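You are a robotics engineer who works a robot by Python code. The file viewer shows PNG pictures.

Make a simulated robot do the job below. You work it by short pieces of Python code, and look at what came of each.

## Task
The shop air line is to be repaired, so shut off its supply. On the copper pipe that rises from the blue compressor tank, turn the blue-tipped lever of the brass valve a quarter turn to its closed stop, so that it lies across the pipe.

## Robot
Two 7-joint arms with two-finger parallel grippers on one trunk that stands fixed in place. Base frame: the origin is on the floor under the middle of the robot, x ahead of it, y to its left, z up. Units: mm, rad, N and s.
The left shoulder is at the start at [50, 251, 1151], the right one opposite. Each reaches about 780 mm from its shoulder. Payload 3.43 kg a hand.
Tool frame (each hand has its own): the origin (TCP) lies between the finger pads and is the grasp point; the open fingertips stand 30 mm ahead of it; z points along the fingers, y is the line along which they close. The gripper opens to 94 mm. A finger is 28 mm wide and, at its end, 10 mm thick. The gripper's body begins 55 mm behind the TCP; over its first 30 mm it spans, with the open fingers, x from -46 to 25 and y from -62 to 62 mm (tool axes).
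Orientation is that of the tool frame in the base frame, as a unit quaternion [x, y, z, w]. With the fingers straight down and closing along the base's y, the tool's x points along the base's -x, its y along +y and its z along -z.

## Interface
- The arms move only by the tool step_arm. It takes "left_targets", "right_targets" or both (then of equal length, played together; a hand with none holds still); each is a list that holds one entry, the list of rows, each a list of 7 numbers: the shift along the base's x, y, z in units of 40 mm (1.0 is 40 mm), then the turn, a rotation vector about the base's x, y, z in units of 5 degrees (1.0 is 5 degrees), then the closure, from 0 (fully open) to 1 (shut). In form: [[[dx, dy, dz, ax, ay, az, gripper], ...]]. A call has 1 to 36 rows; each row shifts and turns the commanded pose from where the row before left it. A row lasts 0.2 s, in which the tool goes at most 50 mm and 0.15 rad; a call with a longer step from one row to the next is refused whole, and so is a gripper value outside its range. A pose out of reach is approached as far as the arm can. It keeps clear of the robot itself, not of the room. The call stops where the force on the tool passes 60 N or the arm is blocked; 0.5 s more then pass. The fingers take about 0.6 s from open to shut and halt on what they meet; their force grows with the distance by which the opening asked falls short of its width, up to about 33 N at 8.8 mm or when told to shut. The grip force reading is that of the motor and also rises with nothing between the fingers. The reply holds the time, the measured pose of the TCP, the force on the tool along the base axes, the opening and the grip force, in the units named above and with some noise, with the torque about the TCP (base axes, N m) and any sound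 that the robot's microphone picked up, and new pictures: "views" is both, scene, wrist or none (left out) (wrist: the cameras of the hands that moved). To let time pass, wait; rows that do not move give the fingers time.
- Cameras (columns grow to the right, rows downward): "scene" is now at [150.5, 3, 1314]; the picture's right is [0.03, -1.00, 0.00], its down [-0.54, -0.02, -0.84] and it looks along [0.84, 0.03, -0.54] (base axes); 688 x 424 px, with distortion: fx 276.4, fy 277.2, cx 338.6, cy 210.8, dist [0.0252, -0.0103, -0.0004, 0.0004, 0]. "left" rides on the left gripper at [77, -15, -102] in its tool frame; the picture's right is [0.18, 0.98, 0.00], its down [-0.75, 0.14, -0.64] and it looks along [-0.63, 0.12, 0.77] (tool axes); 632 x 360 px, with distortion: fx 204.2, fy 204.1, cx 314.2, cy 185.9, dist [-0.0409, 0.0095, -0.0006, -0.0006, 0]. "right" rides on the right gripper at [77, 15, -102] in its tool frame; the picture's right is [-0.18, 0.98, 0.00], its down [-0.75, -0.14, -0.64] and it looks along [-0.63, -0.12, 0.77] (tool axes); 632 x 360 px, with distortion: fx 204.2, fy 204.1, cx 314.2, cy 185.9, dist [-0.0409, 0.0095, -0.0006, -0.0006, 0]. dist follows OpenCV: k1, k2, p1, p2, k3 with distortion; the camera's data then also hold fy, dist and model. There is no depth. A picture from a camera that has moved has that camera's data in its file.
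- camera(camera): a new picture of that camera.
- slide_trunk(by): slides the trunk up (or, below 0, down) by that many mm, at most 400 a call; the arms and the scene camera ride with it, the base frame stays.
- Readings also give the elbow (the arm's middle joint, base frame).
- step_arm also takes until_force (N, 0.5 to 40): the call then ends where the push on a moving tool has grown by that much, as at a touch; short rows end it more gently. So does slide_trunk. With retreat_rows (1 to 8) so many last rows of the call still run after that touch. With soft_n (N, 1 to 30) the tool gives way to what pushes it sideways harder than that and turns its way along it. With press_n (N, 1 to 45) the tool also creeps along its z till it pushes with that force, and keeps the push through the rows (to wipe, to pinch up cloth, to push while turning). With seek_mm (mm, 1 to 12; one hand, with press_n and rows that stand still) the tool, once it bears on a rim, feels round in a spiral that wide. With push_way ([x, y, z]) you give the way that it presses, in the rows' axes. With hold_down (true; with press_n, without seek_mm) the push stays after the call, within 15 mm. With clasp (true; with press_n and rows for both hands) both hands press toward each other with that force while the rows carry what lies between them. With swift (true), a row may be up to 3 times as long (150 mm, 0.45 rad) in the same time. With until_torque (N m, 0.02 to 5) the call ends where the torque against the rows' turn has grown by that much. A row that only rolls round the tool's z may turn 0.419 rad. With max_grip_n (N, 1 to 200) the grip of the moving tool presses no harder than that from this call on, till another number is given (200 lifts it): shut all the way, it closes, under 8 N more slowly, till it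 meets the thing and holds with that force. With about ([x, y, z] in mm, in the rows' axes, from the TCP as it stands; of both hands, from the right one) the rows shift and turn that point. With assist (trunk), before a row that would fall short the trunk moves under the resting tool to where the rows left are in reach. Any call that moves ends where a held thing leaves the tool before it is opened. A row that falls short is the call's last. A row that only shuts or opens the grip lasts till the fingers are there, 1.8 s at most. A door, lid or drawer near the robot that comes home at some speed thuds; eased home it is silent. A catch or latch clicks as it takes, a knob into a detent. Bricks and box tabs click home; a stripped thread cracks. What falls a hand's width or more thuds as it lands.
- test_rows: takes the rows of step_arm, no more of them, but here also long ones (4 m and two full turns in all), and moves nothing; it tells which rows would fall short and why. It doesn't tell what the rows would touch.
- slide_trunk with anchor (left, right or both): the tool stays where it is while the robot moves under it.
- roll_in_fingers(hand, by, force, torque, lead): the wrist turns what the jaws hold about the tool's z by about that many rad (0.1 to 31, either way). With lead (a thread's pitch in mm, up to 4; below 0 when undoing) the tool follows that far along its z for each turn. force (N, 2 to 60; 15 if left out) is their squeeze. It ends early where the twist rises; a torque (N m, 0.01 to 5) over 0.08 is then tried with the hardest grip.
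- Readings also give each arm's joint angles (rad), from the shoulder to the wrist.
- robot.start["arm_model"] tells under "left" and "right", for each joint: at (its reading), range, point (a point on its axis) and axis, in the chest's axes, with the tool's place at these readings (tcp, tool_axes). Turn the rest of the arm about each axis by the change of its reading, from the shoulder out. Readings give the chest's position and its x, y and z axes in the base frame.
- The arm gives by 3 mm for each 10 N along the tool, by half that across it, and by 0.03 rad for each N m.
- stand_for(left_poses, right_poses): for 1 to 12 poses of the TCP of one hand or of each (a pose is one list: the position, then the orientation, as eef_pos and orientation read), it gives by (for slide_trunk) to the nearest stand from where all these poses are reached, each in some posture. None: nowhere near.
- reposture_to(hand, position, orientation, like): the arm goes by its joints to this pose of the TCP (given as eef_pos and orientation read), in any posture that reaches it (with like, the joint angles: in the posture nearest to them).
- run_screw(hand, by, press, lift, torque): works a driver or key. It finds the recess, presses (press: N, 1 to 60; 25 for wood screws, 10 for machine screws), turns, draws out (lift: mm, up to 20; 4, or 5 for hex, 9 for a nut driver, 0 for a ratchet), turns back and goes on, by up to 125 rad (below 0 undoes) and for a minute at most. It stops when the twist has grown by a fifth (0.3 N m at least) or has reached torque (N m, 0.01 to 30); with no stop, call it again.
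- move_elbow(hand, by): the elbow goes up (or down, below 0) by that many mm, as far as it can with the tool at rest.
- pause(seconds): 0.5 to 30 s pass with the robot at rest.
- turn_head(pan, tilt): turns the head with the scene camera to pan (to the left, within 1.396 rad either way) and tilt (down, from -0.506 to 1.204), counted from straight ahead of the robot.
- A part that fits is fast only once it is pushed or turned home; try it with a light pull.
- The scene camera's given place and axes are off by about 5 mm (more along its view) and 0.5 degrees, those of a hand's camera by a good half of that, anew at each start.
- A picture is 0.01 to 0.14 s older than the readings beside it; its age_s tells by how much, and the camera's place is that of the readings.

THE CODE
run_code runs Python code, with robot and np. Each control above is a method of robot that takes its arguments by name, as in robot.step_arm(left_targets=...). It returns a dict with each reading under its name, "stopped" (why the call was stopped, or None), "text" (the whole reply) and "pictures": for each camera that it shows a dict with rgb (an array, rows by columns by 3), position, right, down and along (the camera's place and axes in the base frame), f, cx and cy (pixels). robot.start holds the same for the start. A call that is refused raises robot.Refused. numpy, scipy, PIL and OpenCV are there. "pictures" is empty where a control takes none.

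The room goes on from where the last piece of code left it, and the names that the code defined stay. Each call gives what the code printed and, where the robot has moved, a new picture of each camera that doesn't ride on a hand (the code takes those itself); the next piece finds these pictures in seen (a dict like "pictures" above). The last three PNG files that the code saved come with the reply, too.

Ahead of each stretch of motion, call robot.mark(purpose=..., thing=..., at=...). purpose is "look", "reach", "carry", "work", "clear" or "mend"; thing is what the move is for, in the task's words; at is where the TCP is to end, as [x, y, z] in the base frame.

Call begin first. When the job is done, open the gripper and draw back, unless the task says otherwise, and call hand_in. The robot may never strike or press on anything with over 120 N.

Request:
begin()

```text
The code runs in /workdir/runs/start0.
time: 0.0
left_eef_pos: [337.6, 47.2, 1292.7]
left_orientation: [-0.001, 1.0, -0.001, 0.0]
left_ft_force: [0.9, 0.2, -0.2]
left_ft_torque: [0.01, -0.02, 0.02]
left_grip_width: 94.1
left_grasp_force: 0.0
left_joint angles: [2.557, 0.208, -1.765, 1.335, -0.637, 1.822, -1.984]
left_elbow: [214.6, 292.3, 1393.8]
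right_eef_pos: [329.7, -233.2, 1210.5]
right_orientation: [0.001, 1.0, 0.001, 0.001]
right_ft_force: [0.2, 0.0, -0.1]
right_ft_torque: [-0.02, 0.01, 0.02]
right_grip_width: 94.1
right_grasp_force: 0.1
right_joint angles: [2.149, 0.869, -1.382, 1.892, -0.967, 2.011, -1.939]
right_elbow: [220.4, -466.3, 1266.6]
trunk travel left (down, up): [-366.0, 65.0]
chest position: [-0.3, 0.7, 1149.9]
chest axes: [[1.0, 0.0004, 0.0], [-0.0004, 1.0, 0.0], [0.0, 0.0, 1.0]]
head pan, tilt: [0.031, 0.572]
at 0 s; pictures: scene
```

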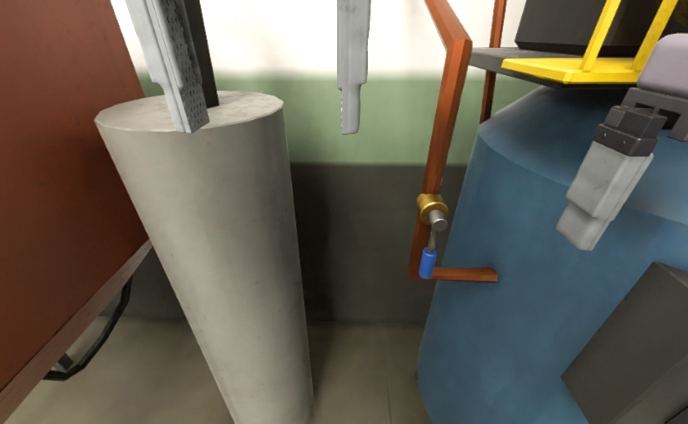

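```python
from PIL import Image
import cv2, json
print({k:v for k,v in robot.start.items() if k not in('pictures','text')})
P={}
for c in ['scene','left','right']:
    r=robot.camera(camera=c)
    p=r['pictures'][c]; P[c]=p
    print(c,{k:v for k,v in p.items() if k!='rgb'})
    Image.fromarray(p['rgb']).resize((p['rgb'].shape[1]*2,p['rgb'].shape[0]*2),Image.LANCZOS).save(c+'0.png')
```

```text
{'stopped': None, 'time': 0.0, 'left_eef_pos': [337.6, 47.2, 1292.7], 'left_orientation': [-0.001, 1.0, -0.001, 0.0], 'left_ft_force': [0.9, 0.2, -0.2], 'left_ft_torque': [0.01, -0.02, 0.02], 'left_grip_width': 94.1, 'left_grasp_force': 0.0, 'left_joint angles': [2.557, 0.208, -1.765, 1.335, -0.637, 1.822, -1.984], 'left_elbow': [214.6, 292.3, 1393.8], 'right_eef_pos': [329.7, -233.2, 1210.5], 'right_orientation': [0.001, 1.0, 0.001, 0.001], 'right_ft_force': [0.2, 0.0, -0.1], 'right_ft_torque': [-0.02, 0.01, 0.02], 'right_grip_width': 94.1, 'right_grasp_force': 0.1, 'right_joint angles': [2.149, 0.869, -1.382, 1.892, -0.967, 2.011, -1.939], 'right_elbow': [220.4, -466.3, 1266.6], 'trunk travel left (down, up)': [-366.0, 65.0], 'chest position': [-0.3, 0.7, 1149.9], 'chest axes': [[1.0, 0.0004, 0.0], [-0.0004, 1.0, 0.0], [0.0, 0.0, 1.0]], 'head pan, tilt': [0.031, 0.572], 'arm_model': {'left': {'at': [2.55638, 0.20804, -1.76453, 1.33483, -0.63687, 1.82212, -1.98514], 'range': [[-1.15192, 2.96706], [-0.40143, 2.56563], [-2.56563, 2.56563], [0.03491, 2.51327], [-2.86234, 2.86234], [-2.00713, 2.00713], [-3.00197, 3.00197]], 'point': [[50.0, 186.7, 0.0], [50.0, 251.1, 0.0], [98.3, 269.6, 72.8], [216.3, 293.4, 244.0], [261.6, 220.4, 282.7], [338.2, 47.0, 332.0], [338.3, 46.8, 277.0]], 'axis': [[0.0, -1.0, 0.0], [-0.8336, 0.0, 0.5524], [-0.5405, -0.2066, -0.8156], [0.796, 0.1883, -0.5752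], [-0.3912, 0.8852, -0.2516], [0.9146, 0.4044, 0.0005], [-0.0017, 0.0026, 1.0]], 'slides': [False, False, False, False, False, False, False], 'tcp': [338.5, 46.5, 142.0], 'tool_axes': [[-1.0, -0.002, -0.0017], [-0.002, 1.0, -0.0026], [0.0017, -0.0026, -1.0]]}, 'right': {'at': [2.14833, 0.8697, -1.3816, 1.89281, -0.96639, 2.00992, -1.93958], 'range': [[-1.15192, 2.96706], [-0.40143, 2.56563], [-2.56563, 2.56563], [0.03491, 2.51327], [-2.86234, 2.86234], [-2.00713, 2.00713], [-3.00197, 3.00197]], 'point': [[50.0, -186.7, 0.0], [50.0, -251.1, 0.0], [98.3, -319.4, 31.4], [221.4, -465.9, 116.2], [265.2, -398.7, 165.8], [329.4, -233.6, 249.3], [329.4, -233.5, 194.3]], 'axis': [[0.0, -1.0, 0.0], [0.546, 0.0, -0.8378], [0.5405, -0.7641, 0.3522], [-0.6566, -0.1213, 0.7444], [0.328, 0.8428, 0.4267], [-0.932, 0.3625, 0.0004], [0.0002, 0.0017, -1.0]], 'slides': [False, False, False, False, False, False, False], 'tcp': [329.5, -233.3, 59.3], 'tool_axes': [[-1.0, 0.0022, -0.0002], [0.0022, 1.0, 0.0017], [0.0002, 0.0017, -1.0]]}}}
scene {'position': array([ 150.5,    3. , 1314. ]), 'right': array([ 0.0319, -0.9995,  0.    ]), 'down': array([-0.5408, -0.0173, -0.841 ]), 'along': array([ 0.8405,  0.0268, -0.5411]), 'f': 276.4, 'cx': 338.6, 'cy': 210.8, 'fy': 277.2, 'dist': array([ 0.0252, -0.0103, -0.0004,  0.0004,  0.    ]), 'model': 'radial', 'age_s': 0.03}
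left {'position': array([ 261.2,   32.2, 1395.2]), 'right': array([-1.871e-01,  9.824e-01, -5.000e-04]), 'down': array([0.7529, 0.1436, 0.6423]), 'along': array([ 0.631 ,  0.1198, -0.7665]), 'f': 204.2, 'cx': 314.2, 'cy': 185.9, 'fy': 204.1, 'dist': array([-0.0409,  0.0095, -0.0006, -0.0006,  0.    ]), 'model': 'radial', 'age_s': 0.029}
right {'position': array([ 252.2, -216.3, 1309.9]), 'right': array([0.1868, 0.9824, 0.0028]), 'down': array([ 0.7527, -0.1449,  0.6421]), 'along': array([ 0.6313, -0.1178, -0.7666]), 'f': 204.2, 'cx': 314.2, 'cy': 185.9, 'fy': 204.1, 'dist': array([-0.0409,  0.0095, -0.0006, -0.0006,  0.    ]), 'model': 'radial', 'age_s': 0.05}
at 0 s; pictures: scene0.png, left0.png, right0.png
```

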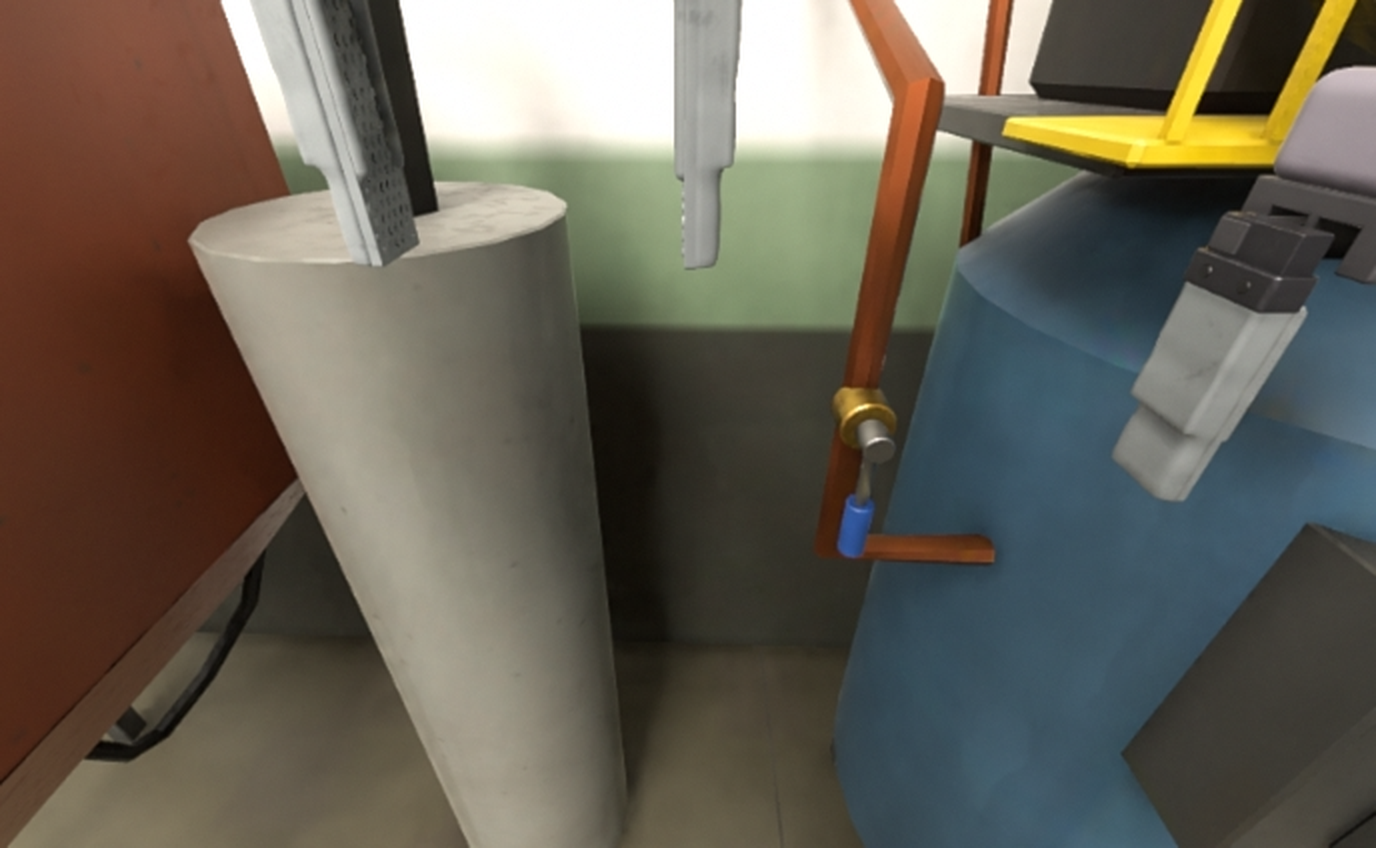

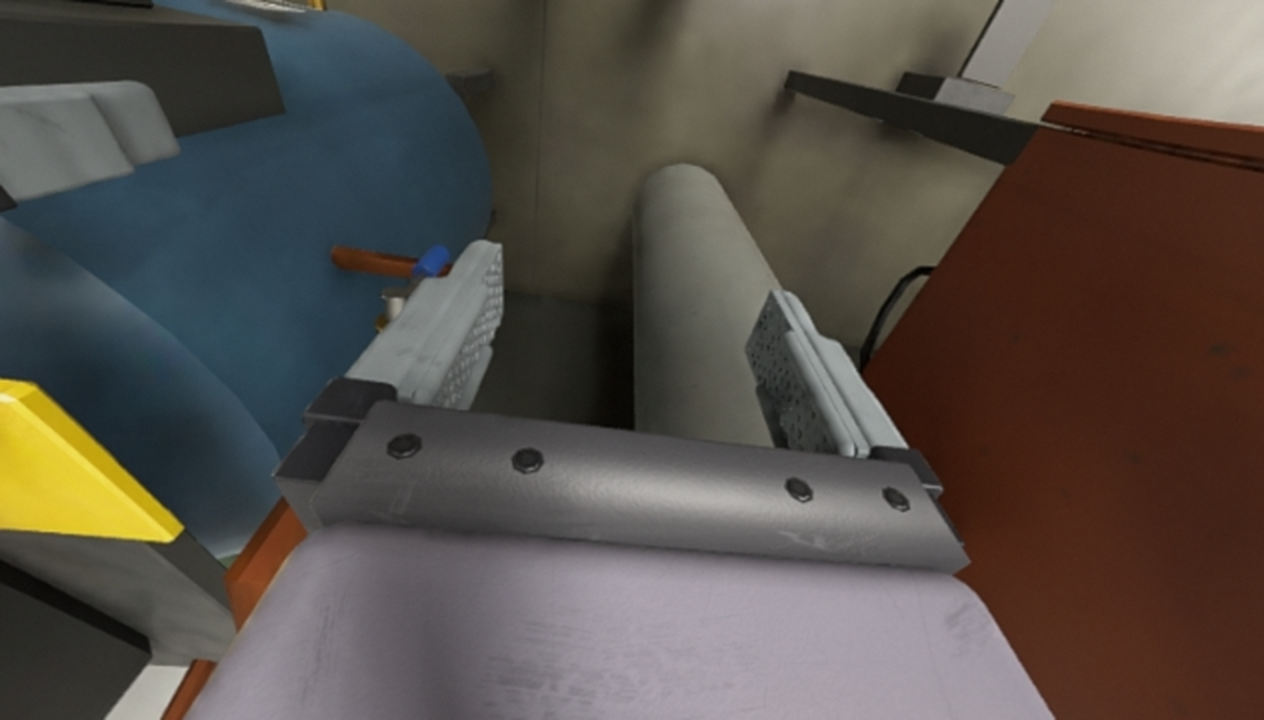

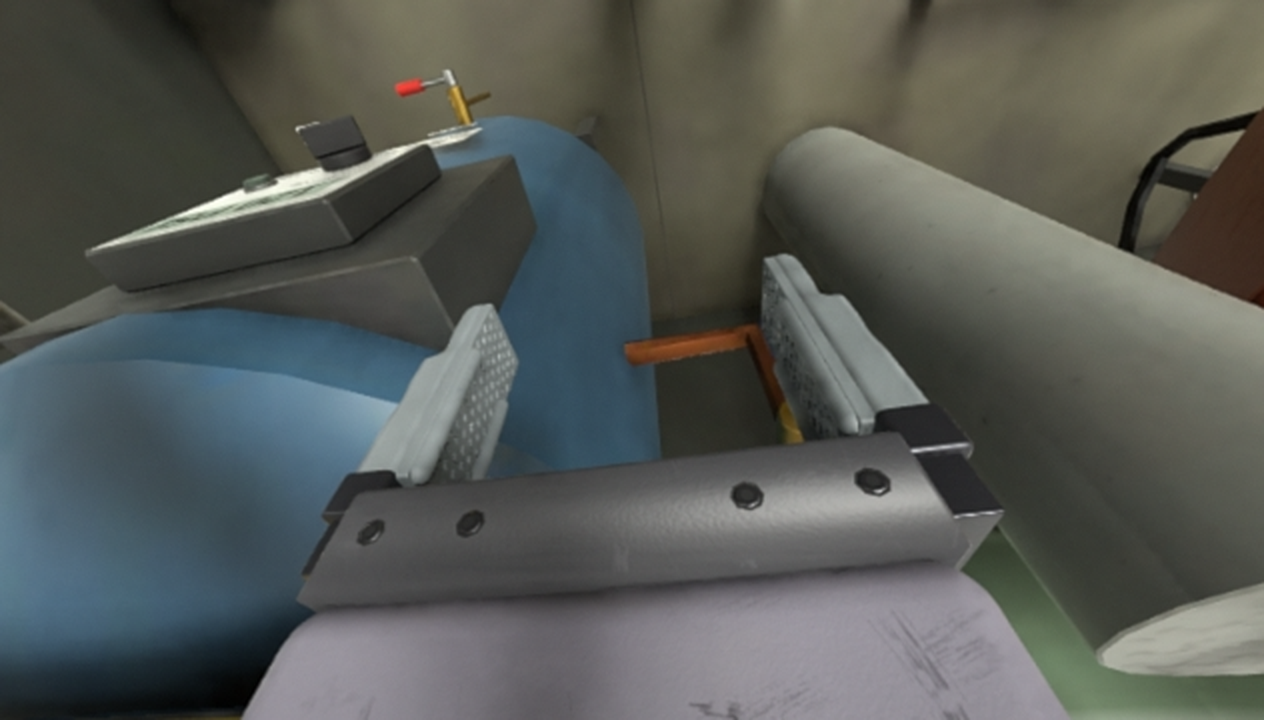

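```python
def crop(p,x0,y0,x1,y1,s,name,gam=1.0):
    im=p['rgb'][y0:y1,x0:x1]
    im=(255*(im/255.)**gam).astype(np.uint8)
    im=cv2.resize(im,None,fx=s,fy=s,interpolation=cv2.INTER_CUBIC)
    for x in range((x0//10+1)*10,x1,10):
        X=int((x-x0+.5)*s); cv2.line(im,(X,0),(X,8),(255,255,0),1); cv2.putText(im,str(x),(X-12,20),0,0.4,(255,255,0),1)
    for y in range((y0//10+1)*10,y1,10):
        Y=int((y-y0+.5)*s); cv2.line(im,(0,Y),(8,Y),(255,255,0),1); cv2.putText(im,str(y),(10,Y+4),0,0.4,(255,255,0),1)
    Image.fromarray(im).save(name)
def avg(c,n=6):
    ps=[robot.camera(camera=c)['pictures'][c] for i in range(n)]
    p=dict(ps[-1]); p['rgb']=np.mean([q['rgb'] for q in ps],0).round().astype(np.uint8)
    for k in('position','right','down','along'): p[k]=np.mean([q[k] for q in ps],0)
    return p
for c in P: P[c]=avg(c,4)
crop(P['scene'],390,180,510,300,8,'a.png',.8)
crop(P['left'],155,105,255,185,10,'b.png',.8)
crop(P['right'],300,140,420,230,8,'c.png',.8)
```

```text
at 0 s; pictures: a.png, b.png, c.png
```

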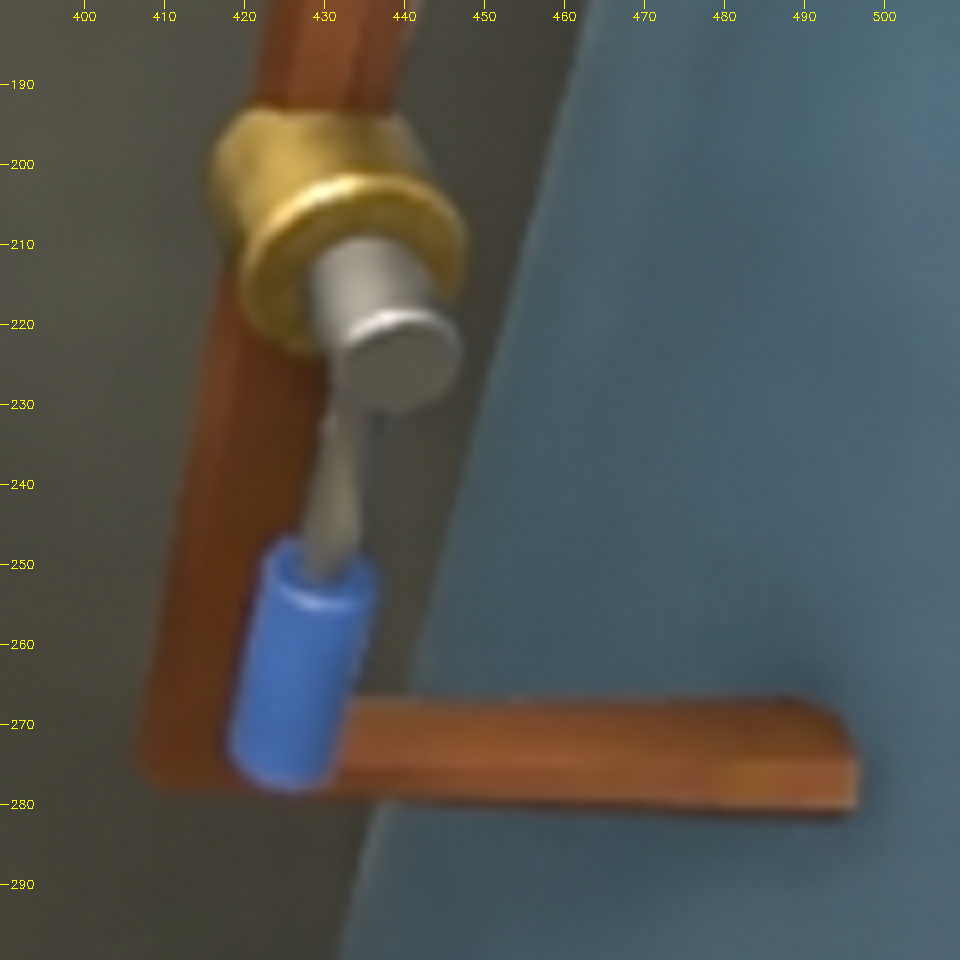

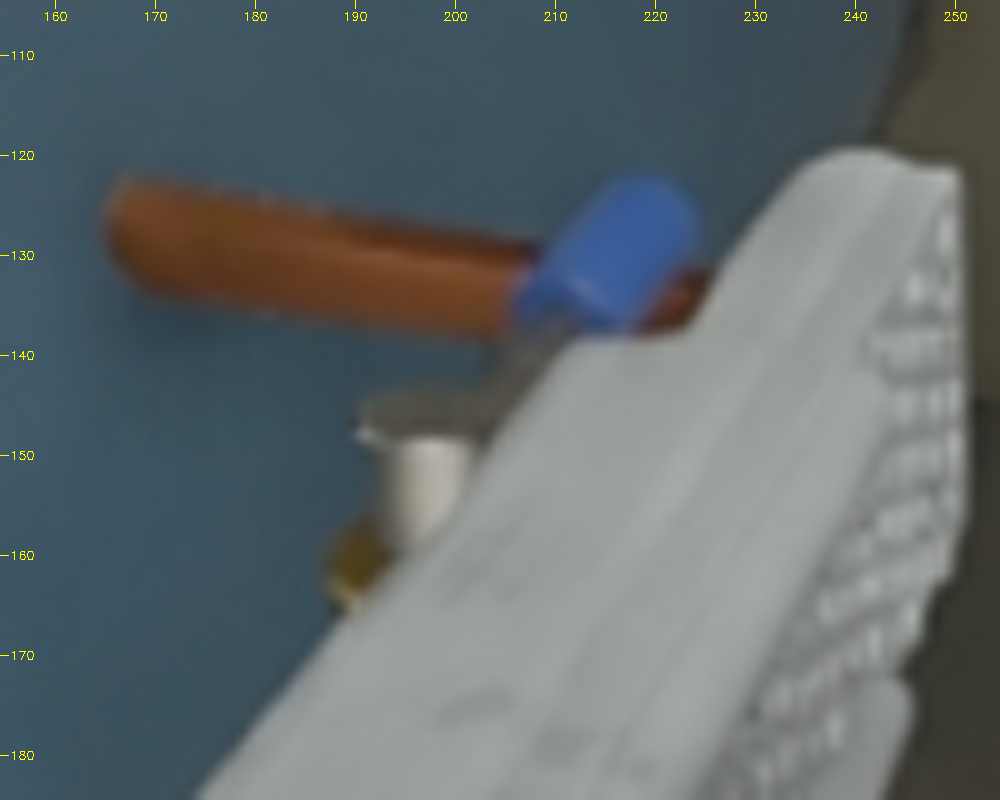

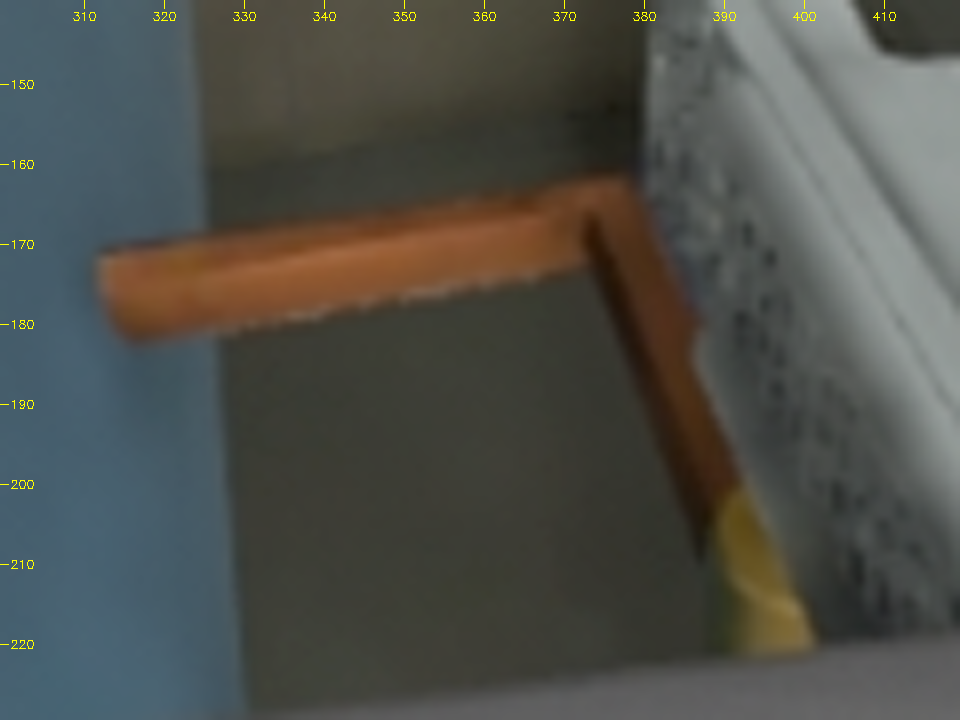

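```python
def K(p): return np.array([[p['f'],0,p['cx']],[0,p['fy'],p['cy']],[0,0,1.]])
def Rm(p):
    R=np.array([p['right'],p['down'],p['along']]); u,s,vt=np.linalg.svd(R); return u@vt
def ray(p,uv):
    n=cv2.undistortPoints(np.array([[uv]],float),K(p),np.array(p['dist'],float))[0,0]
    d=Rm(p).T@np.array([n[0],n[1],1]); return np.array(p['position']),d/np.linalg.norm(d)
def proj(p,X):
    X=np.atleast_2d(X).astype(float); Xc=(X-p['position'])@Rm(p).T
    return cv2.projectPoints(Xc,np.zeros(3),np.zeros(3),K(p),np.array(p['dist'],float))[0][:,0]
def tri(obs):
    A=np.zeros((3,3));b=np.zeros(3)
    for p,uv in obs:
        o,d=ray(p,uv);M=np.eye(3)-np.outer(d,d);A+=M;b+=M@o
    X=np.linalg.solve(A,b)
    return X.round(1),[ (proj(p,X)[0]-uv).round(1) for p,uv in obs]
S,L,R_=P['scene'],P['left'],P['right']
print('hub face',tri([(S,(439.5,224.7)),(L,(197,146))]))
print('blue top',tri([(S,(429.7,250.7)),(L,(211,135.5))]))
print('blue mid',tri([(S,(427.3,262.5)),(L,(215,130.7))]))
print('blue bot',tri([(S,(425,273.5)),(L,(219.5,126))]))
print('pipe in tank',tri([(S,(494,274)),(L,(167,128)),(R_,(314,176.5))]))
print('pipe corner',tri([(S,(413,272)),(R_,(375.5,167))]))
def atx(p,uv,x,ax=0):
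    o,d=ray(p,uv); return (o+d*(x-o[ax])/d[ax]).round(1)
```

```text
hub face (array([ 456.9, -124.5, 1098.4]), [array([ 1.8, -0.6]), array([ 1.6, -0. ])])
blue top (array([ 462.6, -121.9, 1047.9]), [array([ 1.6, -0.5]), array([ 1.4, -0. ])])
blue mid (array([ 465.2, -123.8, 1022.5]), [array([ 1.9, -0.5]), array([ 1.6, -0. ])])
blue bot (array([ 466.3, -124.2,  998.2]), [array([ 1.5, -0.4]), array([ 1.3, -0. ])])
pipe in tank (array([ 519.9, -267. ,  949.3]), [array([ 1.4, -0.9]), array([1.3, 0.5]), array([-0.2, -0.9])])
pipe corner (array([ 538.3, -127.4,  927.9]), [array([0. , 0.1]), array([0. , 0.1])])
at 0 s; pictures: none, as the robot has not moved
```

```python
from scipy.spatial.transform import Rotation as Rot
print('box low back',tri([(S,(561.5,377)),(L,(142,56)),(R_,(268,115))]))
print('box up back',tri([(S,(655,262)),(R_,(227,172))]))
print('box low front',tri([(L,(130,14)),(R_,(256,78))]))
for z in (1000,1050,1100): print('box up front',atx(R_,(207,129),z,2), 'panel',atx(R_,(163,99),z,2),atx(R_,(44,126),z,2),'knob',atx(R_,(165,62),z-80,2))
print('yellow corner',tri([(S,(502,66)),(L,(90,268))]))
print('yellow corner2',tri([(S,(565,80)),(L,(15,192))]))
print('pipe bend',tri([(S,(460,44)),(L,(122,291))]))
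for z in (1150,1200,1225,1250): print('cyl top',atx(S,(95,120),z,2),atx(S,(283,103),z,2),atx(S,(170,131),z,2),atx(R_,(549,328),z,2))
def pose(r,h): return np.array(r[h+'_eef_pos']),Rot.from_quat(r[h+'_orientation'])
def row(p0,R0,p1,R1,g): return [*((p1-p0)/40),*(np.degrees((R1*R0.inv()).as_rotvec())/5),g]
hub=np.array([465,-124,1098.]);G=np.array([462,-124,1022.])
Rg=Rot.from_matrix(np.array([[0,0,-1],[0,1,0],[1,0,0]]).T)
for h in('left','right'):
    p0,R0=pose(robot.start,h)
    W=[(p0,R0),(G-[90,0,0],Rg),(G,Rg)]
    for a in (30,60,95):
        Q=Rot.from_rotvec([np.radians(a),0,0]); W.append((hub+Q.apply(G-hub),Q*Rg))
    W.append((W[-1][0]-[90,0,0],W[-1][1]))
    rows=[[float(x) for x in row(*W[i],*W[i+1],0)] for i in range(len(W)-1)]
    print(h,robot.test_rows(**{h+'_targets':[rows]}))
```

```text
box low back (array([ 402.8, -354.5,  839.3]), [array([ 0.4, -1.6]), array([1.1, 1. ]), array([-0.7, -1.6])])
box up back (array([ 397.9, -360.4, 1085.5]), [array([7.5, 5.2]), array([4.1, 4.1])])
box low front (array([ 323.4, -350.9,  847. ]), [array([0.1, 0.9]), array([-0.1, -0.8])])
box up front [ 356.6 -411.9 1000. ] panel [ 299.9 -452.6 1000. ] [ 298.4 -674.6 1000. ] knob [ 259.1 -471.6  920. ]
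box up front [ 339.7 -380.3 1050. ] panel [ 292.2 -414.5 1050. ] [ 290.9 -600.6 1050. ] knob [ 258.3 -438.8  970. ]
box up front [ 322.9 -348.8 1100. ] panel [ 284.5 -376.4 1100. ] [ 283.5 -526.7 1100. ] knob [ 257.4 -406.1 1020. ]
yellow corner (array([ 525.7, -179.8, 1280.4]), [array([ 2.5, -1.8]), array([ 3.5, -1. ])])
yellow corner2 (array([ 403.7, -173.6, 1281.4]), [array([ 3.3, -2.1]), array([ 5.3, -0.4])])
pipe bend (array([ 516.1, -123.7, 1304.1]), [array([ 3.8, -3. ]), array([ 5.3, -2.1])])
cyl top [ 751.1  551.5 1150. ] [ 944.2  180.8 1150. ] [ 681.4  349.3 1150. ] [1018.2  307.3 1150. ]
cyl top [ 568.   384.3 1200. ] [ 702.2  126.6 1200. ] [ 519.6  243.7 1200. ] [ 778.7  143.6 1200. ]
cyl top [ 476.4  300.7 1225. ] [ 581.2   99.5 1225. ] [ 438.6  190.9 1225. ] [ 658.9   61.7 1225. ]
cyl top [ 384.9  217.  1250. ] [ 460.2   72.4 1250. ] [ 357.7  138.1 1250. ] [ 539.2  -20.2 1250. ]
left {'stopped': None, 'text': "left hand would fall short: row 1, 2, 3, 6 (row 1: the arm would meet the robot's body; short by 103.0 mm and 0.506 rad; another posture of the arm reaches the last pose; with assist the robot looks for a place from which the rows are in reach)", 'left hand would fall short': "row 1, 2, 3, 6 (row 1: the arm would meet the robot's body; short by 103.0 mm and 0.506 rad; another posture of the arm reaches the last pose; with assist the robot looks for a place from which the rows are in reach)", 'pictures': {}}
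right {'stopped': None, 'text': 'right hand would fall short: row 1, 2, 3, 4 (row 1: joint 4 at its end (1 is at the shoulder); short by 120.0 mm and 0.855 rad; another posture of the arm reaches the last pose; with assist the robot looks for a place from which the rows are in reach)', 'right hand would fall short': 'row 1, 2, 3, 4 (row 1: joint 4 at its end (1 is at the shoulder); short by 120.0 mm and 0.855 rad; another posture of the arm reaches the last pose; with assist the robot looks for a place from which the rows are in reach)', 'pictures': {}}
at 0 s; pictures: scene
```

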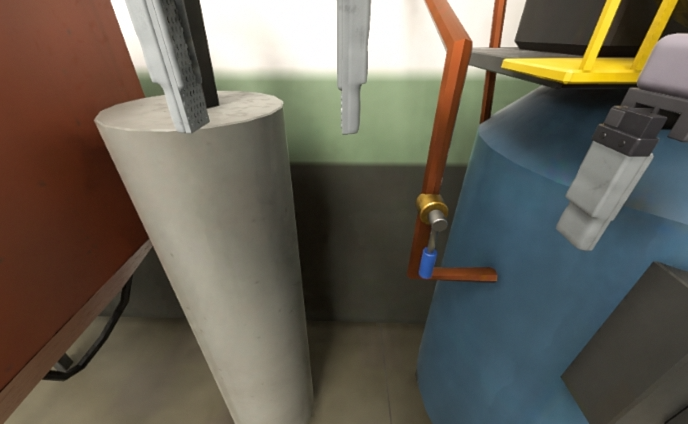

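```python
def plane(p,a,b):
    o,d1=ray(p,a);_,d2=ray(p,b);n=np.cross(d1,d2);return o,n/np.linalg.norm(n)
def onplane(p,uv,pl):
    o,d=ray(p,uv);return (o+d*((pl[0]-o)@pl[1])/(d@pl[1])).round(0)
pl=plane(S,(0,420),(152,248))
print('cabinet bottom edge',onplane(L,(522,62),pl),onplane(L,(432,185),pl),onplane(R_,(578,130),pl),onplane(R_,(628,57),pl))
def mk(h,yaw,pitch,back=70,flip=False):
    Rg_=Rot.from_euler('z',yaw,degrees=True)*Rot.from_euler('y',pitch,degrees=True)*Rg
    if flip: Rg_=Rg_*Rot.from_euler('z',180,degrees=True)
    z=Rg_.apply([0,0,1])
    p0,R0=pose(robot.start,h)
    W=[(p0,R0),(G-back*z,Rg_),(G,Rg_)]
    for a in (30,60,95):
        Q=Rot.from_rotvec([np.radians(a),0,0]); W.append((hub+Q.apply(G-hub),Q*Rg_))
    W.append((W[-1][0]-back*W[-1][1].apply([0,0,1]),W[-1][1]))
    return [[float(x) for x in row(*W[i],*W[i+1],0)] for i in range(len(W)-1)]
for h,yaw,pitch in [('left',-15,0),('left',-25,0),('left',-35,0),('left',-20,15),('left',-30,15),('left',-20,25),('left',0,25),('right',0,15),('right',0,30),('right',-15,15),('right',-15,0),('right',-20,25)]:
    print(h,yaw,pitch,robot.test_rows(**{h+'_targets':[mk(h,yaw,pitch)]})['text'])
```

```text
cabinet bottom edge [229. 821. 532.] [756. 694. 661.] [843. 891. 474.] [573. 920. 442.]
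left -15 0 left hand would fall short: row 1, 2 (row 1: the arm would meet the robot's body; short by 55.0 mm and 0.279 rad; the last pose is in reach with the trunk moved by -50.0 mm; with assist the robot looks for a place from which the rows are in reach)
left -25 0 left hand would fall short: row 1, 2, 3 (row 1: the arm would meet the robot's body; short by 19.0 mm and 0.105 rad; another posture of the arm reaches the last pose; with assist the robot looks for a place from which the rows are in reach)
left -35 0 left hand would fall short: row 1, 2, 3 (row 1: the arm would meet the robot's body; short by 39.0 mm and 0.209 rad; another posture of the arm reaches the last pose; with assist the robot looks for a place from which the rows are in reach)
left -20 15 left hand would fall short: row 6 (row 6: the arm would meet the robot's body; short by 32.0 mm and 0.0 rad; the last pose is in reach with the trunk moved by -150.0 mm; with assist the robot looks for a place from which the rows are in reach)
left -30 15 left hand would fall short: row 5 (row 5: the arm would meet the robot's body; short by 18.0 mm and 0.244 rad; the last pose is in reach with the trunk moved by -50.0 mm; with assist the robot looks for a place from which the rows are in reach)
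left -20 25 left hand would fall short: row 5, 6 (row 5: the arm would meet the robot's body; short by 44.0 mm and 0.593 rad; no clear posture reaches the last pose from here; it does with the tool turned by [0.017, -0.297, -0.436] rad about the base axes; with assist the robot looks for a place from which the rows are in reach)
left 0 25 left hand would fall short: row 1, 5, 6 (row 1: the arm would meet the robot's body; short by 54.0 mm and 0.209 rad; no clear posture reaches the last pose from here; it does with the tool turned by [0.157, -0.297, -0.401] rad about the base axes; with assist the robot looks for a place from which the rows are in reach)
right 0 15 right hand would fall short: row 1, 2, 6 (row 1: joint 4 at its end (1 is at the shoulder); short by 81.0 mm and 0.506 rad; the last pose is in reach with the trunk moved by 50.0 mm; with assist the robot looks for a place from which the rows are in reach)
right 0 30 right hand would fall short: row 4, 5, 6 (row 4: joint 5 at its end (1 is at the shoulder); short by 20.0 mm and 0.297 rad; the last pose is in reach with the trunk moved by 50.0 mm; with assist the robot looks for a place from which the rows are in reach)
right -15 15 right hand would fall short: row 6 (row 6: joint 4 at its end (1 is at the shoulder); short by 7.0 mm and 0.0 rad; the last pose is in reach with the trunk moved by -50.0 mm; with assist the robot looks for a place from which the rows are in reach)
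right -15 0 right hand would fall short: row 1 (row 1: joint 4 at its end (1 is at the shoulder); short by 100.0 mm and 0.681 rad; another posture of the arm reaches the last pose; with assist the robot looks for a place from which the rows are in reach)
right -20 25 right hand would fall short: row 6 (row 6: joint 4 at its end (1 is at the shoulder); short by 10.0 mm and 0.0 rad; the last pose is in reach with the trunk moved by -50.0 mm; with assist the robot looks for a place from which the rows are in reach)
at 0 s; pictures: scene
```

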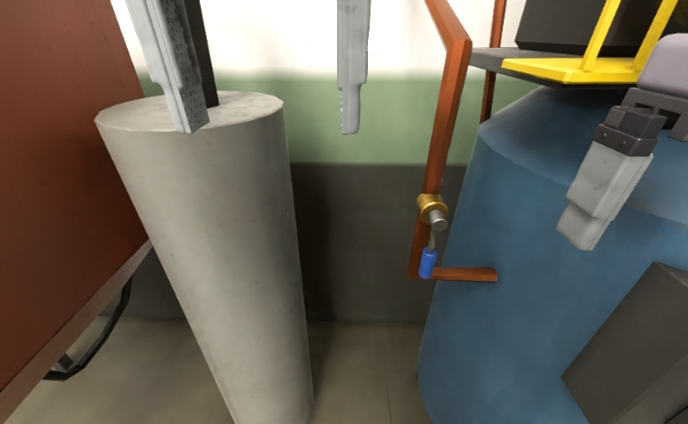

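```python
for yaw in (-20,-25,-30,-35,-40,-45):
  for pitch in (-10,5,10,15):
    print(yaw,pitch,robot.test_rows(left_targets=[mk('left',yaw,pitch)])['text'][:150])
```

```text
-20 -10 left hand would fall short: row 1, 2, 3 (row 1: the arm would meet the robot's body; short by 51.0 mm and 0.262 rad; another posture of the arm reache
-20 5 left hand would fall short: row 1 (row 1: the arm would meet the robot's body; short by 19.0 mm and 0.087 rad; another posture of the arm reaches the 
-20 10 left hand would fall short: row 1 (row 1: the arm would meet the robot's body; short by 10.0 mm and 0.052 rad; another posture of the arm reaches the 
-20 15 left hand would fall short: row 6 (row 6: the arm would meet the robot's body; short by 32.0 mm and 0.0 rad; the last pose is in reach with the trunk 
-25 -10 left hand would fall short: row 1, 2, 3, 4 (row 1: the arm would meet the robot's body; short by 41.0 mm and 0.227 rad; another posture of the arm rea
-25 5 left hand would fall short: row 1, 2 (row 1: the arm would meet the robot's body; short by 4.0 mm and 0.017 rad; another posture of the arm reaches th
-25 10 every row is in reach
-25 15 left hand would fall short: row 5, 6 (row 5: the arm would meet the robot's body; short by 5.0 mm and 0.07 rad; the last pose is in reach with the tru
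-30 -10 left hand would fall short: row 1, 2, 3, 4 (row 1: the arm would meet the robot's body; short by 47.0 mm and 0.262 rad; another posture of the arm rea
-30 5 left hand would fall short: row 1, 2, 3 (row 1: the arm would meet the robot's body; short by 13.0 mm and 0.07 rad; another posture of the arm reaches
-30 10 left hand would fall short: row 2, 5 (row 2: the arm would meet the robot's body; short by 68.0 mm and 0.0 rad; another posture of the arm reaches the
-30 15 left hand would fall short: row 5 (row 5: the arm would meet the robot's body; short by 18.0 mm and 0.244 rad; the last pose is in reach with the trun
-35 -10 left hand would fall short: row 1, 2, 3, 4, 5 (row 1: the arm would meet the robot's body; short by 60.0 mm and 0.332 rad; another posture of the arm 
-35 5 left hand would fall short: row 1, 2, 3 (row 1: joint 5 at its end (1 is at the shoulder); short by 29.0 mm and 0.157 rad; another posture of the arm 
-35 10 left hand would fall short: row 1, 2, 3, 5 (row 1: joint 5 at its end (1 is at the shoulder); short by 17.0 mm and 0.087 rad; another posture of the a
-35 15 left hand would fall short: row 1, 2, 5 (row 1: joint 5 at its end (1 is at the shoulder); short by 5.0 mm and 0.017 rad; another posture of the arm r
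-40 -10 left hand would fall short: row 1, 2, 3, 4 (row 1: joint 5 at its end (1 is at the shoulder); short by 75.0 mm and 0.436 rad; another posture of the a
-40 5 left hand would fall short: row 1, 2, 3 (row 1: joint 5 at its end (1 is at the shoulder); short by 45.0 mm and 0.227 rad; another posture of the arm 
-40 10 left hand would fall short: row 1, 2, 3, 5 (row 1: joint 5 at its end (1 is at the shoulder); short by 29.0 mm and 0.157 rad; another posture of the a
-40 15 left hand would fall short: row 1, 2, 3, 5 (row 1: joint 5 at its end (1 is at the shoulder); short by 18.0 mm and 0.087 rad; another posture of the a
-45 -10 left hand would fall short: row 1, 2, 3, 4 (row 1: joint 5 at its end (1 is at the shoulder); short by 86.0 mm and 0.506 rad; another posture of the a
-45 5 left hand would fall short: row 1, 2, 3 (row 1: joint 5 at its end (1 is at the shoulder); short by 52.0 mm and 0.297 rad; another posture of the arm 
-45 10 left hand would fall short: row 1, 2, 3, 6 (row 1: joint 5 at its end (1 is at the shoulder); short by 36.0 mm and 0.192 rad; another posture of the a
-45 15 left hand would fall short: row 1, 2, 3, 5, 6 (row 1: joint 5 at its end (1 is at the shoulder); short by 23.0 mm and 0.122 rad; another posture of th
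at 0 s; pictures: scene
```

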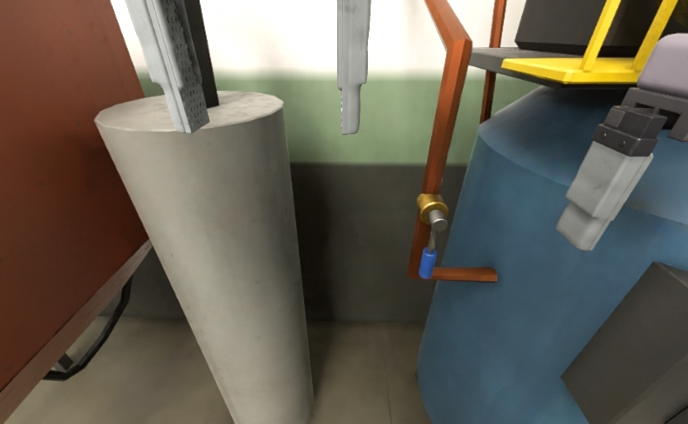

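```python
from scipy.optimize import least_squares
AM=robot.start['arm_model']
def fk(h,q,chest=np.array([0,0.7,1150.])):
    m=AM[h];R=np.eye(3);t=np.zeros(3);pts=[]
    for i in range(7):
        a=np.array(m['axis'][i]);a=a/np.linalg.norm(a);p=np.array(m['point'][i])
        pts.append(R@p+t+chest)
        Ri=Rot.from_rotvec(a*(q[i]-m['at'][i])).as_matrix()
        t=R@(p-Ri@p)+t;R=R@Ri
    return R@np.array(m['tcp'])+t+chest,Rot.from_matrix(R@np.array(m['tool_axes']).T),np.array(pts)
def ik(h,p,R,q0,ez=None,chest=np.array([0,0.7,1150.])):
    def f(q):
        pp,RR,pts=fk(h,q,chest)
        e=[*(pp-p),*(200*(RR*R.inv()).as_rotvec())]
        if ez is not None:e.append(.1*(pts[3][2]-ez))
        return np.r_[e,.3*(q-q0)]
    return least_squares(f,q0).x
np.set_printoptions(precision=2,suppress=True,linewidth=160)
def Ws(yaw,pitch,back=70):
    Rg_=Rot.from_euler('z',yaw,degrees=True)*Rot.from_euler('y',pitch,degrees=True)*Rg
    z=Rg_.apply([0,0,1]);W=[(G-back*z,Rg_),(G,Rg_)]
    for a in (30,60,90):
        Q=Rot.from_rotvec([np.radians(a),0,0]); W.append((hub+Q.apply(G-hub),Q*Rg_))
    W.append((W[-1][0]-back*W[-1][1].apply([0,0,1]),W[-1][1]));return W
for ez in (1300,1200,1100,1000):
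    q=np.array(AM['left']['at']);print(ez)
    for p,R in Ws(-25,10):
        q=ik('left',p,R,q,ez);pp,RR,pts=fk('left',q);print(q,pts[3].round(),pts[5].round())
```

```text
1300
[ 2.18 -0.31 -2.22  2.07 -2.73  1.43 -0.62] [ 285.  146. 1300.] [ 230.  -16. 1067.]
[ 2.24 -0.47 -2.4   1.8  -2.7   1.16 -0.47] [ 262.  105. 1300.] [ 292.  -45. 1055.]
[ 2.16 -0.21 -2.2   1.88 -2.5   1.18 -1.34] [ 296.  174. 1300.] [ 292.  -34. 1100.]
[ 2.14 -0.13 -2.03  1.85 -2.23  1.35 -2.08] [ 302.  196. 1300.] [ 292.  -47. 1145.]
[ 2.14 -0.18 -1.93  1.72 -2.08  1.6  -2.68] [ 298.  180. 1300.] [ 292.  -81. 1177.]
[ 2.13 -0.2  -1.73  1.81 -2.04  1.83 -2.67] [ 295.  172. 1300.] [ 230.  -93. 1206.]
1200
[ 1.77 -0.06 -2.    2.07 -2.98  1.57 -1.09] [ 342.  215. 1200.] [ 230.  -16. 1067.]
[ 1.77 -0.11 -2.05  1.8  -2.97  1.34 -1.06] [ 340.  200. 1200.] [ 292.  -45. 1055.]
[ 1.76 -0.   -1.89  1.88 -2.71  1.41 -1.75] [ 343.  232. 1200.] [ 292.  -34. 1100.]
[ 1.75 -0.   -1.73  1.85 -2.52  1.64 -2.38] [ 343.  232. 1200.] [ 292.  -47. 1145.]
[ 1.74 -0.1  -1.62  1.72 -2.48  1.91 -2.95] [ 340.  203. 1200.] [ 292.  -81. 1177.]
[ 1.74 -0.19 -1.49  1.81 -2.46  2.14 -2.94] [ 334.  176. 1200.] [ 230.  -93. 1206.]
1100
[ 1.42  0.05 -1.76  2.07 -3.2   1.59 -1.47] [ 344.  247. 1100.] [ 230.  -16. 1067.]
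[ 1.41  0.01 -1.76  1.8  -3.19  1.36 -1.46] [ 344.  236. 1100.] [ 292.  -45. 1055.]
[ 1.4   0.06 -1.6   1.88 -2.94  1.53 -2.11] [ 344.  250. 1100.] [ 292.  -34. 1100.]
[ 1.39  0.   -1.45  1.85 -2.84  1.81 -2.71] [ 343.  233. 1100.] [ 292.  -47. 1145.]
[ 1.38 -0.13 -1.34  1.72 -2.95  2.07 -3.32] [ 338.  193. 1100.] [ 292.  -81. 1177.]
[ 1.37 -0.26 -1.27  1.81 -3.01  2.29 -3.37] [ 328.  157. 1100.] [ 230.  -93. 1206.]
1000
[ 1.04  0.07 -1.5   2.07 -3.41  1.53 -1.85] [ 308.  254. 1000.] [ 230.  -16. 1067.]
[ 1.03  0.02 -1.43  1.8  -3.4   1.3  -1.86] [ 307.  238. 1000.] [ 292.  -45. 1055.]
[ 1.02  0.01 -1.29  1.88 -3.21  1.55 -2.5 ] [ 307.  236. 1000.] [ 292.  -34. 1100.]
[ 1.01 -0.11 -1.14  1.85 -3.26  1.85 -3.14] [ 303.  202. 1000.] [ 292.  -47. 1145.]
[ 0.97 -0.3  -1.02  1.72 -3.57  2.01 -3.83] [ 286.  147. 1000.] [ 292.  -81. 1177.]
[ 0.92 -0.45 -1.04  1.81 -3.75  2.17 -3.97] [ 263.  106. 1000.] [ 230.  -93. 1206.]
at 0 s; pictures: none, as the robot has not moved
```

```python
def prof(n,r=2):
    w=np.ones(n)
    for i in range(min(r,n//2)): w[i]=w[-1-i]=(i+1)/(r+1)
    return w/w.sum()
def seg(p0,R0,p1,R1,g0,g1,n,r=2):
    b=np.array(row(p0,R0,p1,R1,0)[:6]);w=prof(n,r);c=np.cumsum(w)
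    return [[*map(float,b*w[i]),float(np.clip(g0+(g1-g0)*c[i],0,1))] for i in range(n)]
W=Ws(-25,10)
p0,R0=pose(robot.start,'left')
gopen=1-48/94
rows=seg(p0,R0,*W[0],0,gopen,14)
rest=[[float(x) for x in row(*W[i],*W[i+1],gopen)] for i in range(len(W)-1)]
t=robot.test_rows(left_targets=[rows+rest])['text'];print(t,W[0][0])
if t.startswith('every'):
    robot.mark(purpose='reach',thing='blue-tipped lever of the brass valve',at=[float(x) for x in W[0][0]])
    r=robot.step_arm(left_targets=[rows],views='both');print(r['text'])
    L1=avg('left',4);S1=avg('scene',4)
    Image.fromarray(L1['rgb']).resize((1264,720),Image.LANCZOS).save('a.png')
```

```text
every row is in reach [ 399.52  -94.87 1034.16]
time: 3.7
left_eef_pos: [400.3, -92.4, 1035.7]
left_orientation: [0.167, 0.747, -0.139, 0.628]
left_ft_force: [-0.6, -0.8, 0.7]
left_ft_torque: [-0.03, 0.0, -0.04]
left_grip_width: 49.7
left_grasp_force: 0.1
left_joint angles: [2.119, -0.258, -2.197, 2.079, -2.772, 1.459, -0.689]
left_elbow: [298.7, 155.5, 1290.8]
right_eef_pos: [329.7, -233.2, 1210.4]
right_orientation: [0.001, 1.0, 0.001, 0.001]
right_ft_force: [0.1, 0.7, 0.5]
right_ft_torque: [0.03, 0.0, 0.03]
right_grip_width: 94.1
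right_grasp_force: 0.1
right_joint angles: [2.147, 0.869, -1.382, 1.895, -0.967, 2.009, -1.939]
right_elbow: [220.9, -466.3, 1271.0]
left joints allow a turn about the tool's z of: [0.0, -3.84]
trunk travel left (down, up): [-366.0, 65.0]
chest position: [-0.7, -0.6, 1151.8]
chest axes: [[1.0, 0.0, -0.0001], [0.0, 1.0, 0.0001], [0.0001, -0.0001, 1.0]]
head pan, tilt: [0.031, 0.572]
at 4 s; pictures: scene, a.png
```

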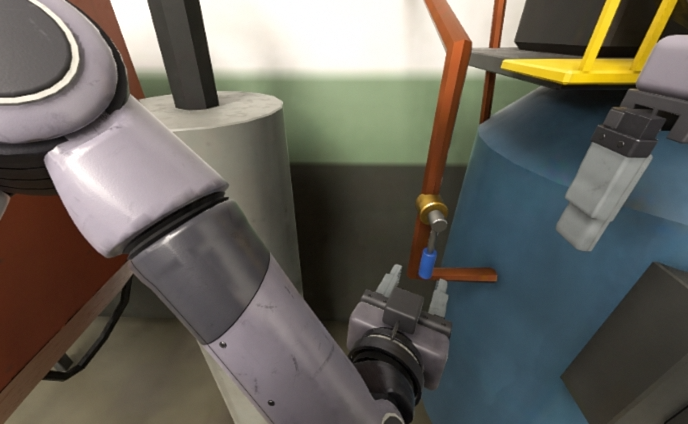

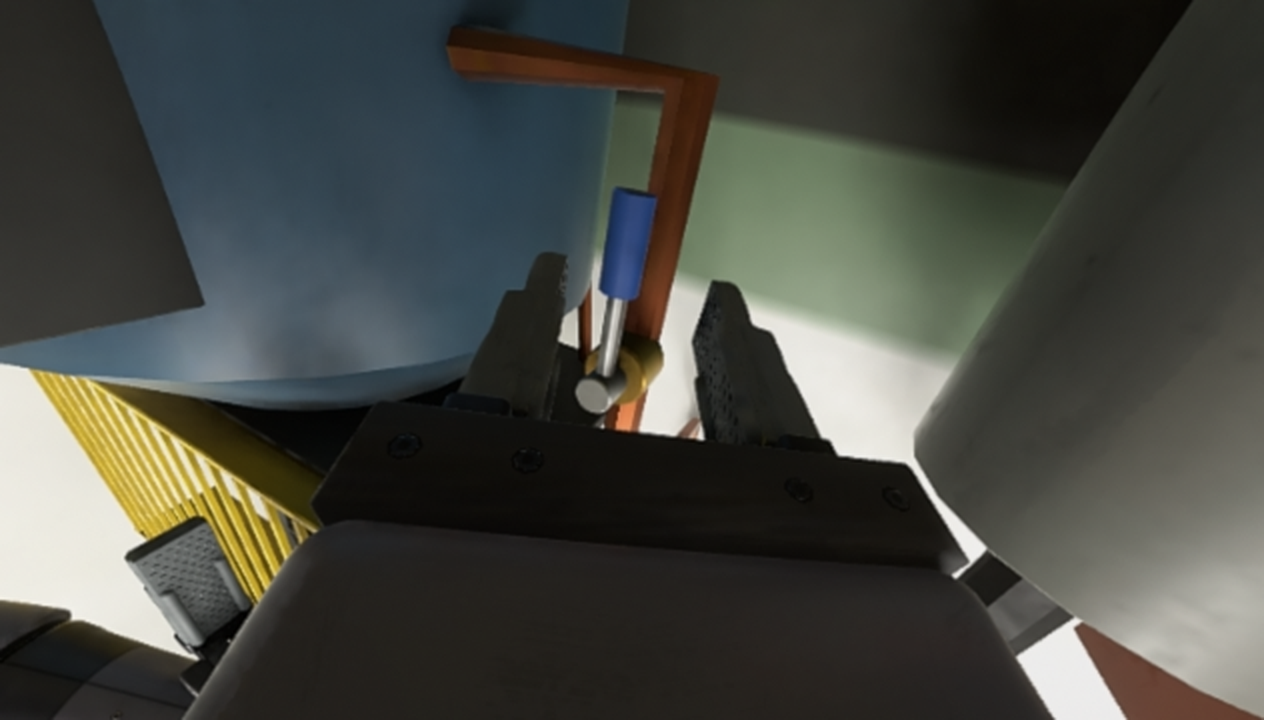

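```python
crop(L1,270,80,370,220,8,'a.png',.7)
crop(S1,370,180,470,320,8,'b.png',.8)
print({k:v for k,v in S1.items() if k!='rgb'});print({k:v for k,v in L1.items() if k!='rgb'})
```

```text
{'position': array([ 150.6,    2.9, 1314.7]), 'right': array([ 0.03, -1.  , -0.  ]), 'down': array([-0.54, -0.02, -0.84]), 'along': array([ 0.84,  0.03, -0.54]), 'f': 276.4, 'cx': 338.6, 'cy': 210.8, 'fy': 277.2, 'dist': array([ 0.03, -0.01, -0.  ,  0.  ,  0.  ]), 'model': 'radial', 'age_s': 0.045}
{'position': array([291.8, -57.7, 977.4]), 'right': array([ 0.39,  0.9 , -0.18]), 'down': array([-0.39,  0.34,  0.85]), 'along': array([ 0.83, -0.26,  0.49]), 'f': 204.2, 'cx': 314.2, 'cy': 185.9, 'fy': 204.1, 'dist': array([-0.04,  0.01, -0.  , -0.  ,  0.  ]), 'model': 'radial', 'age_s': 0.044}
at 4 s; pictures: a.png, b.png
```

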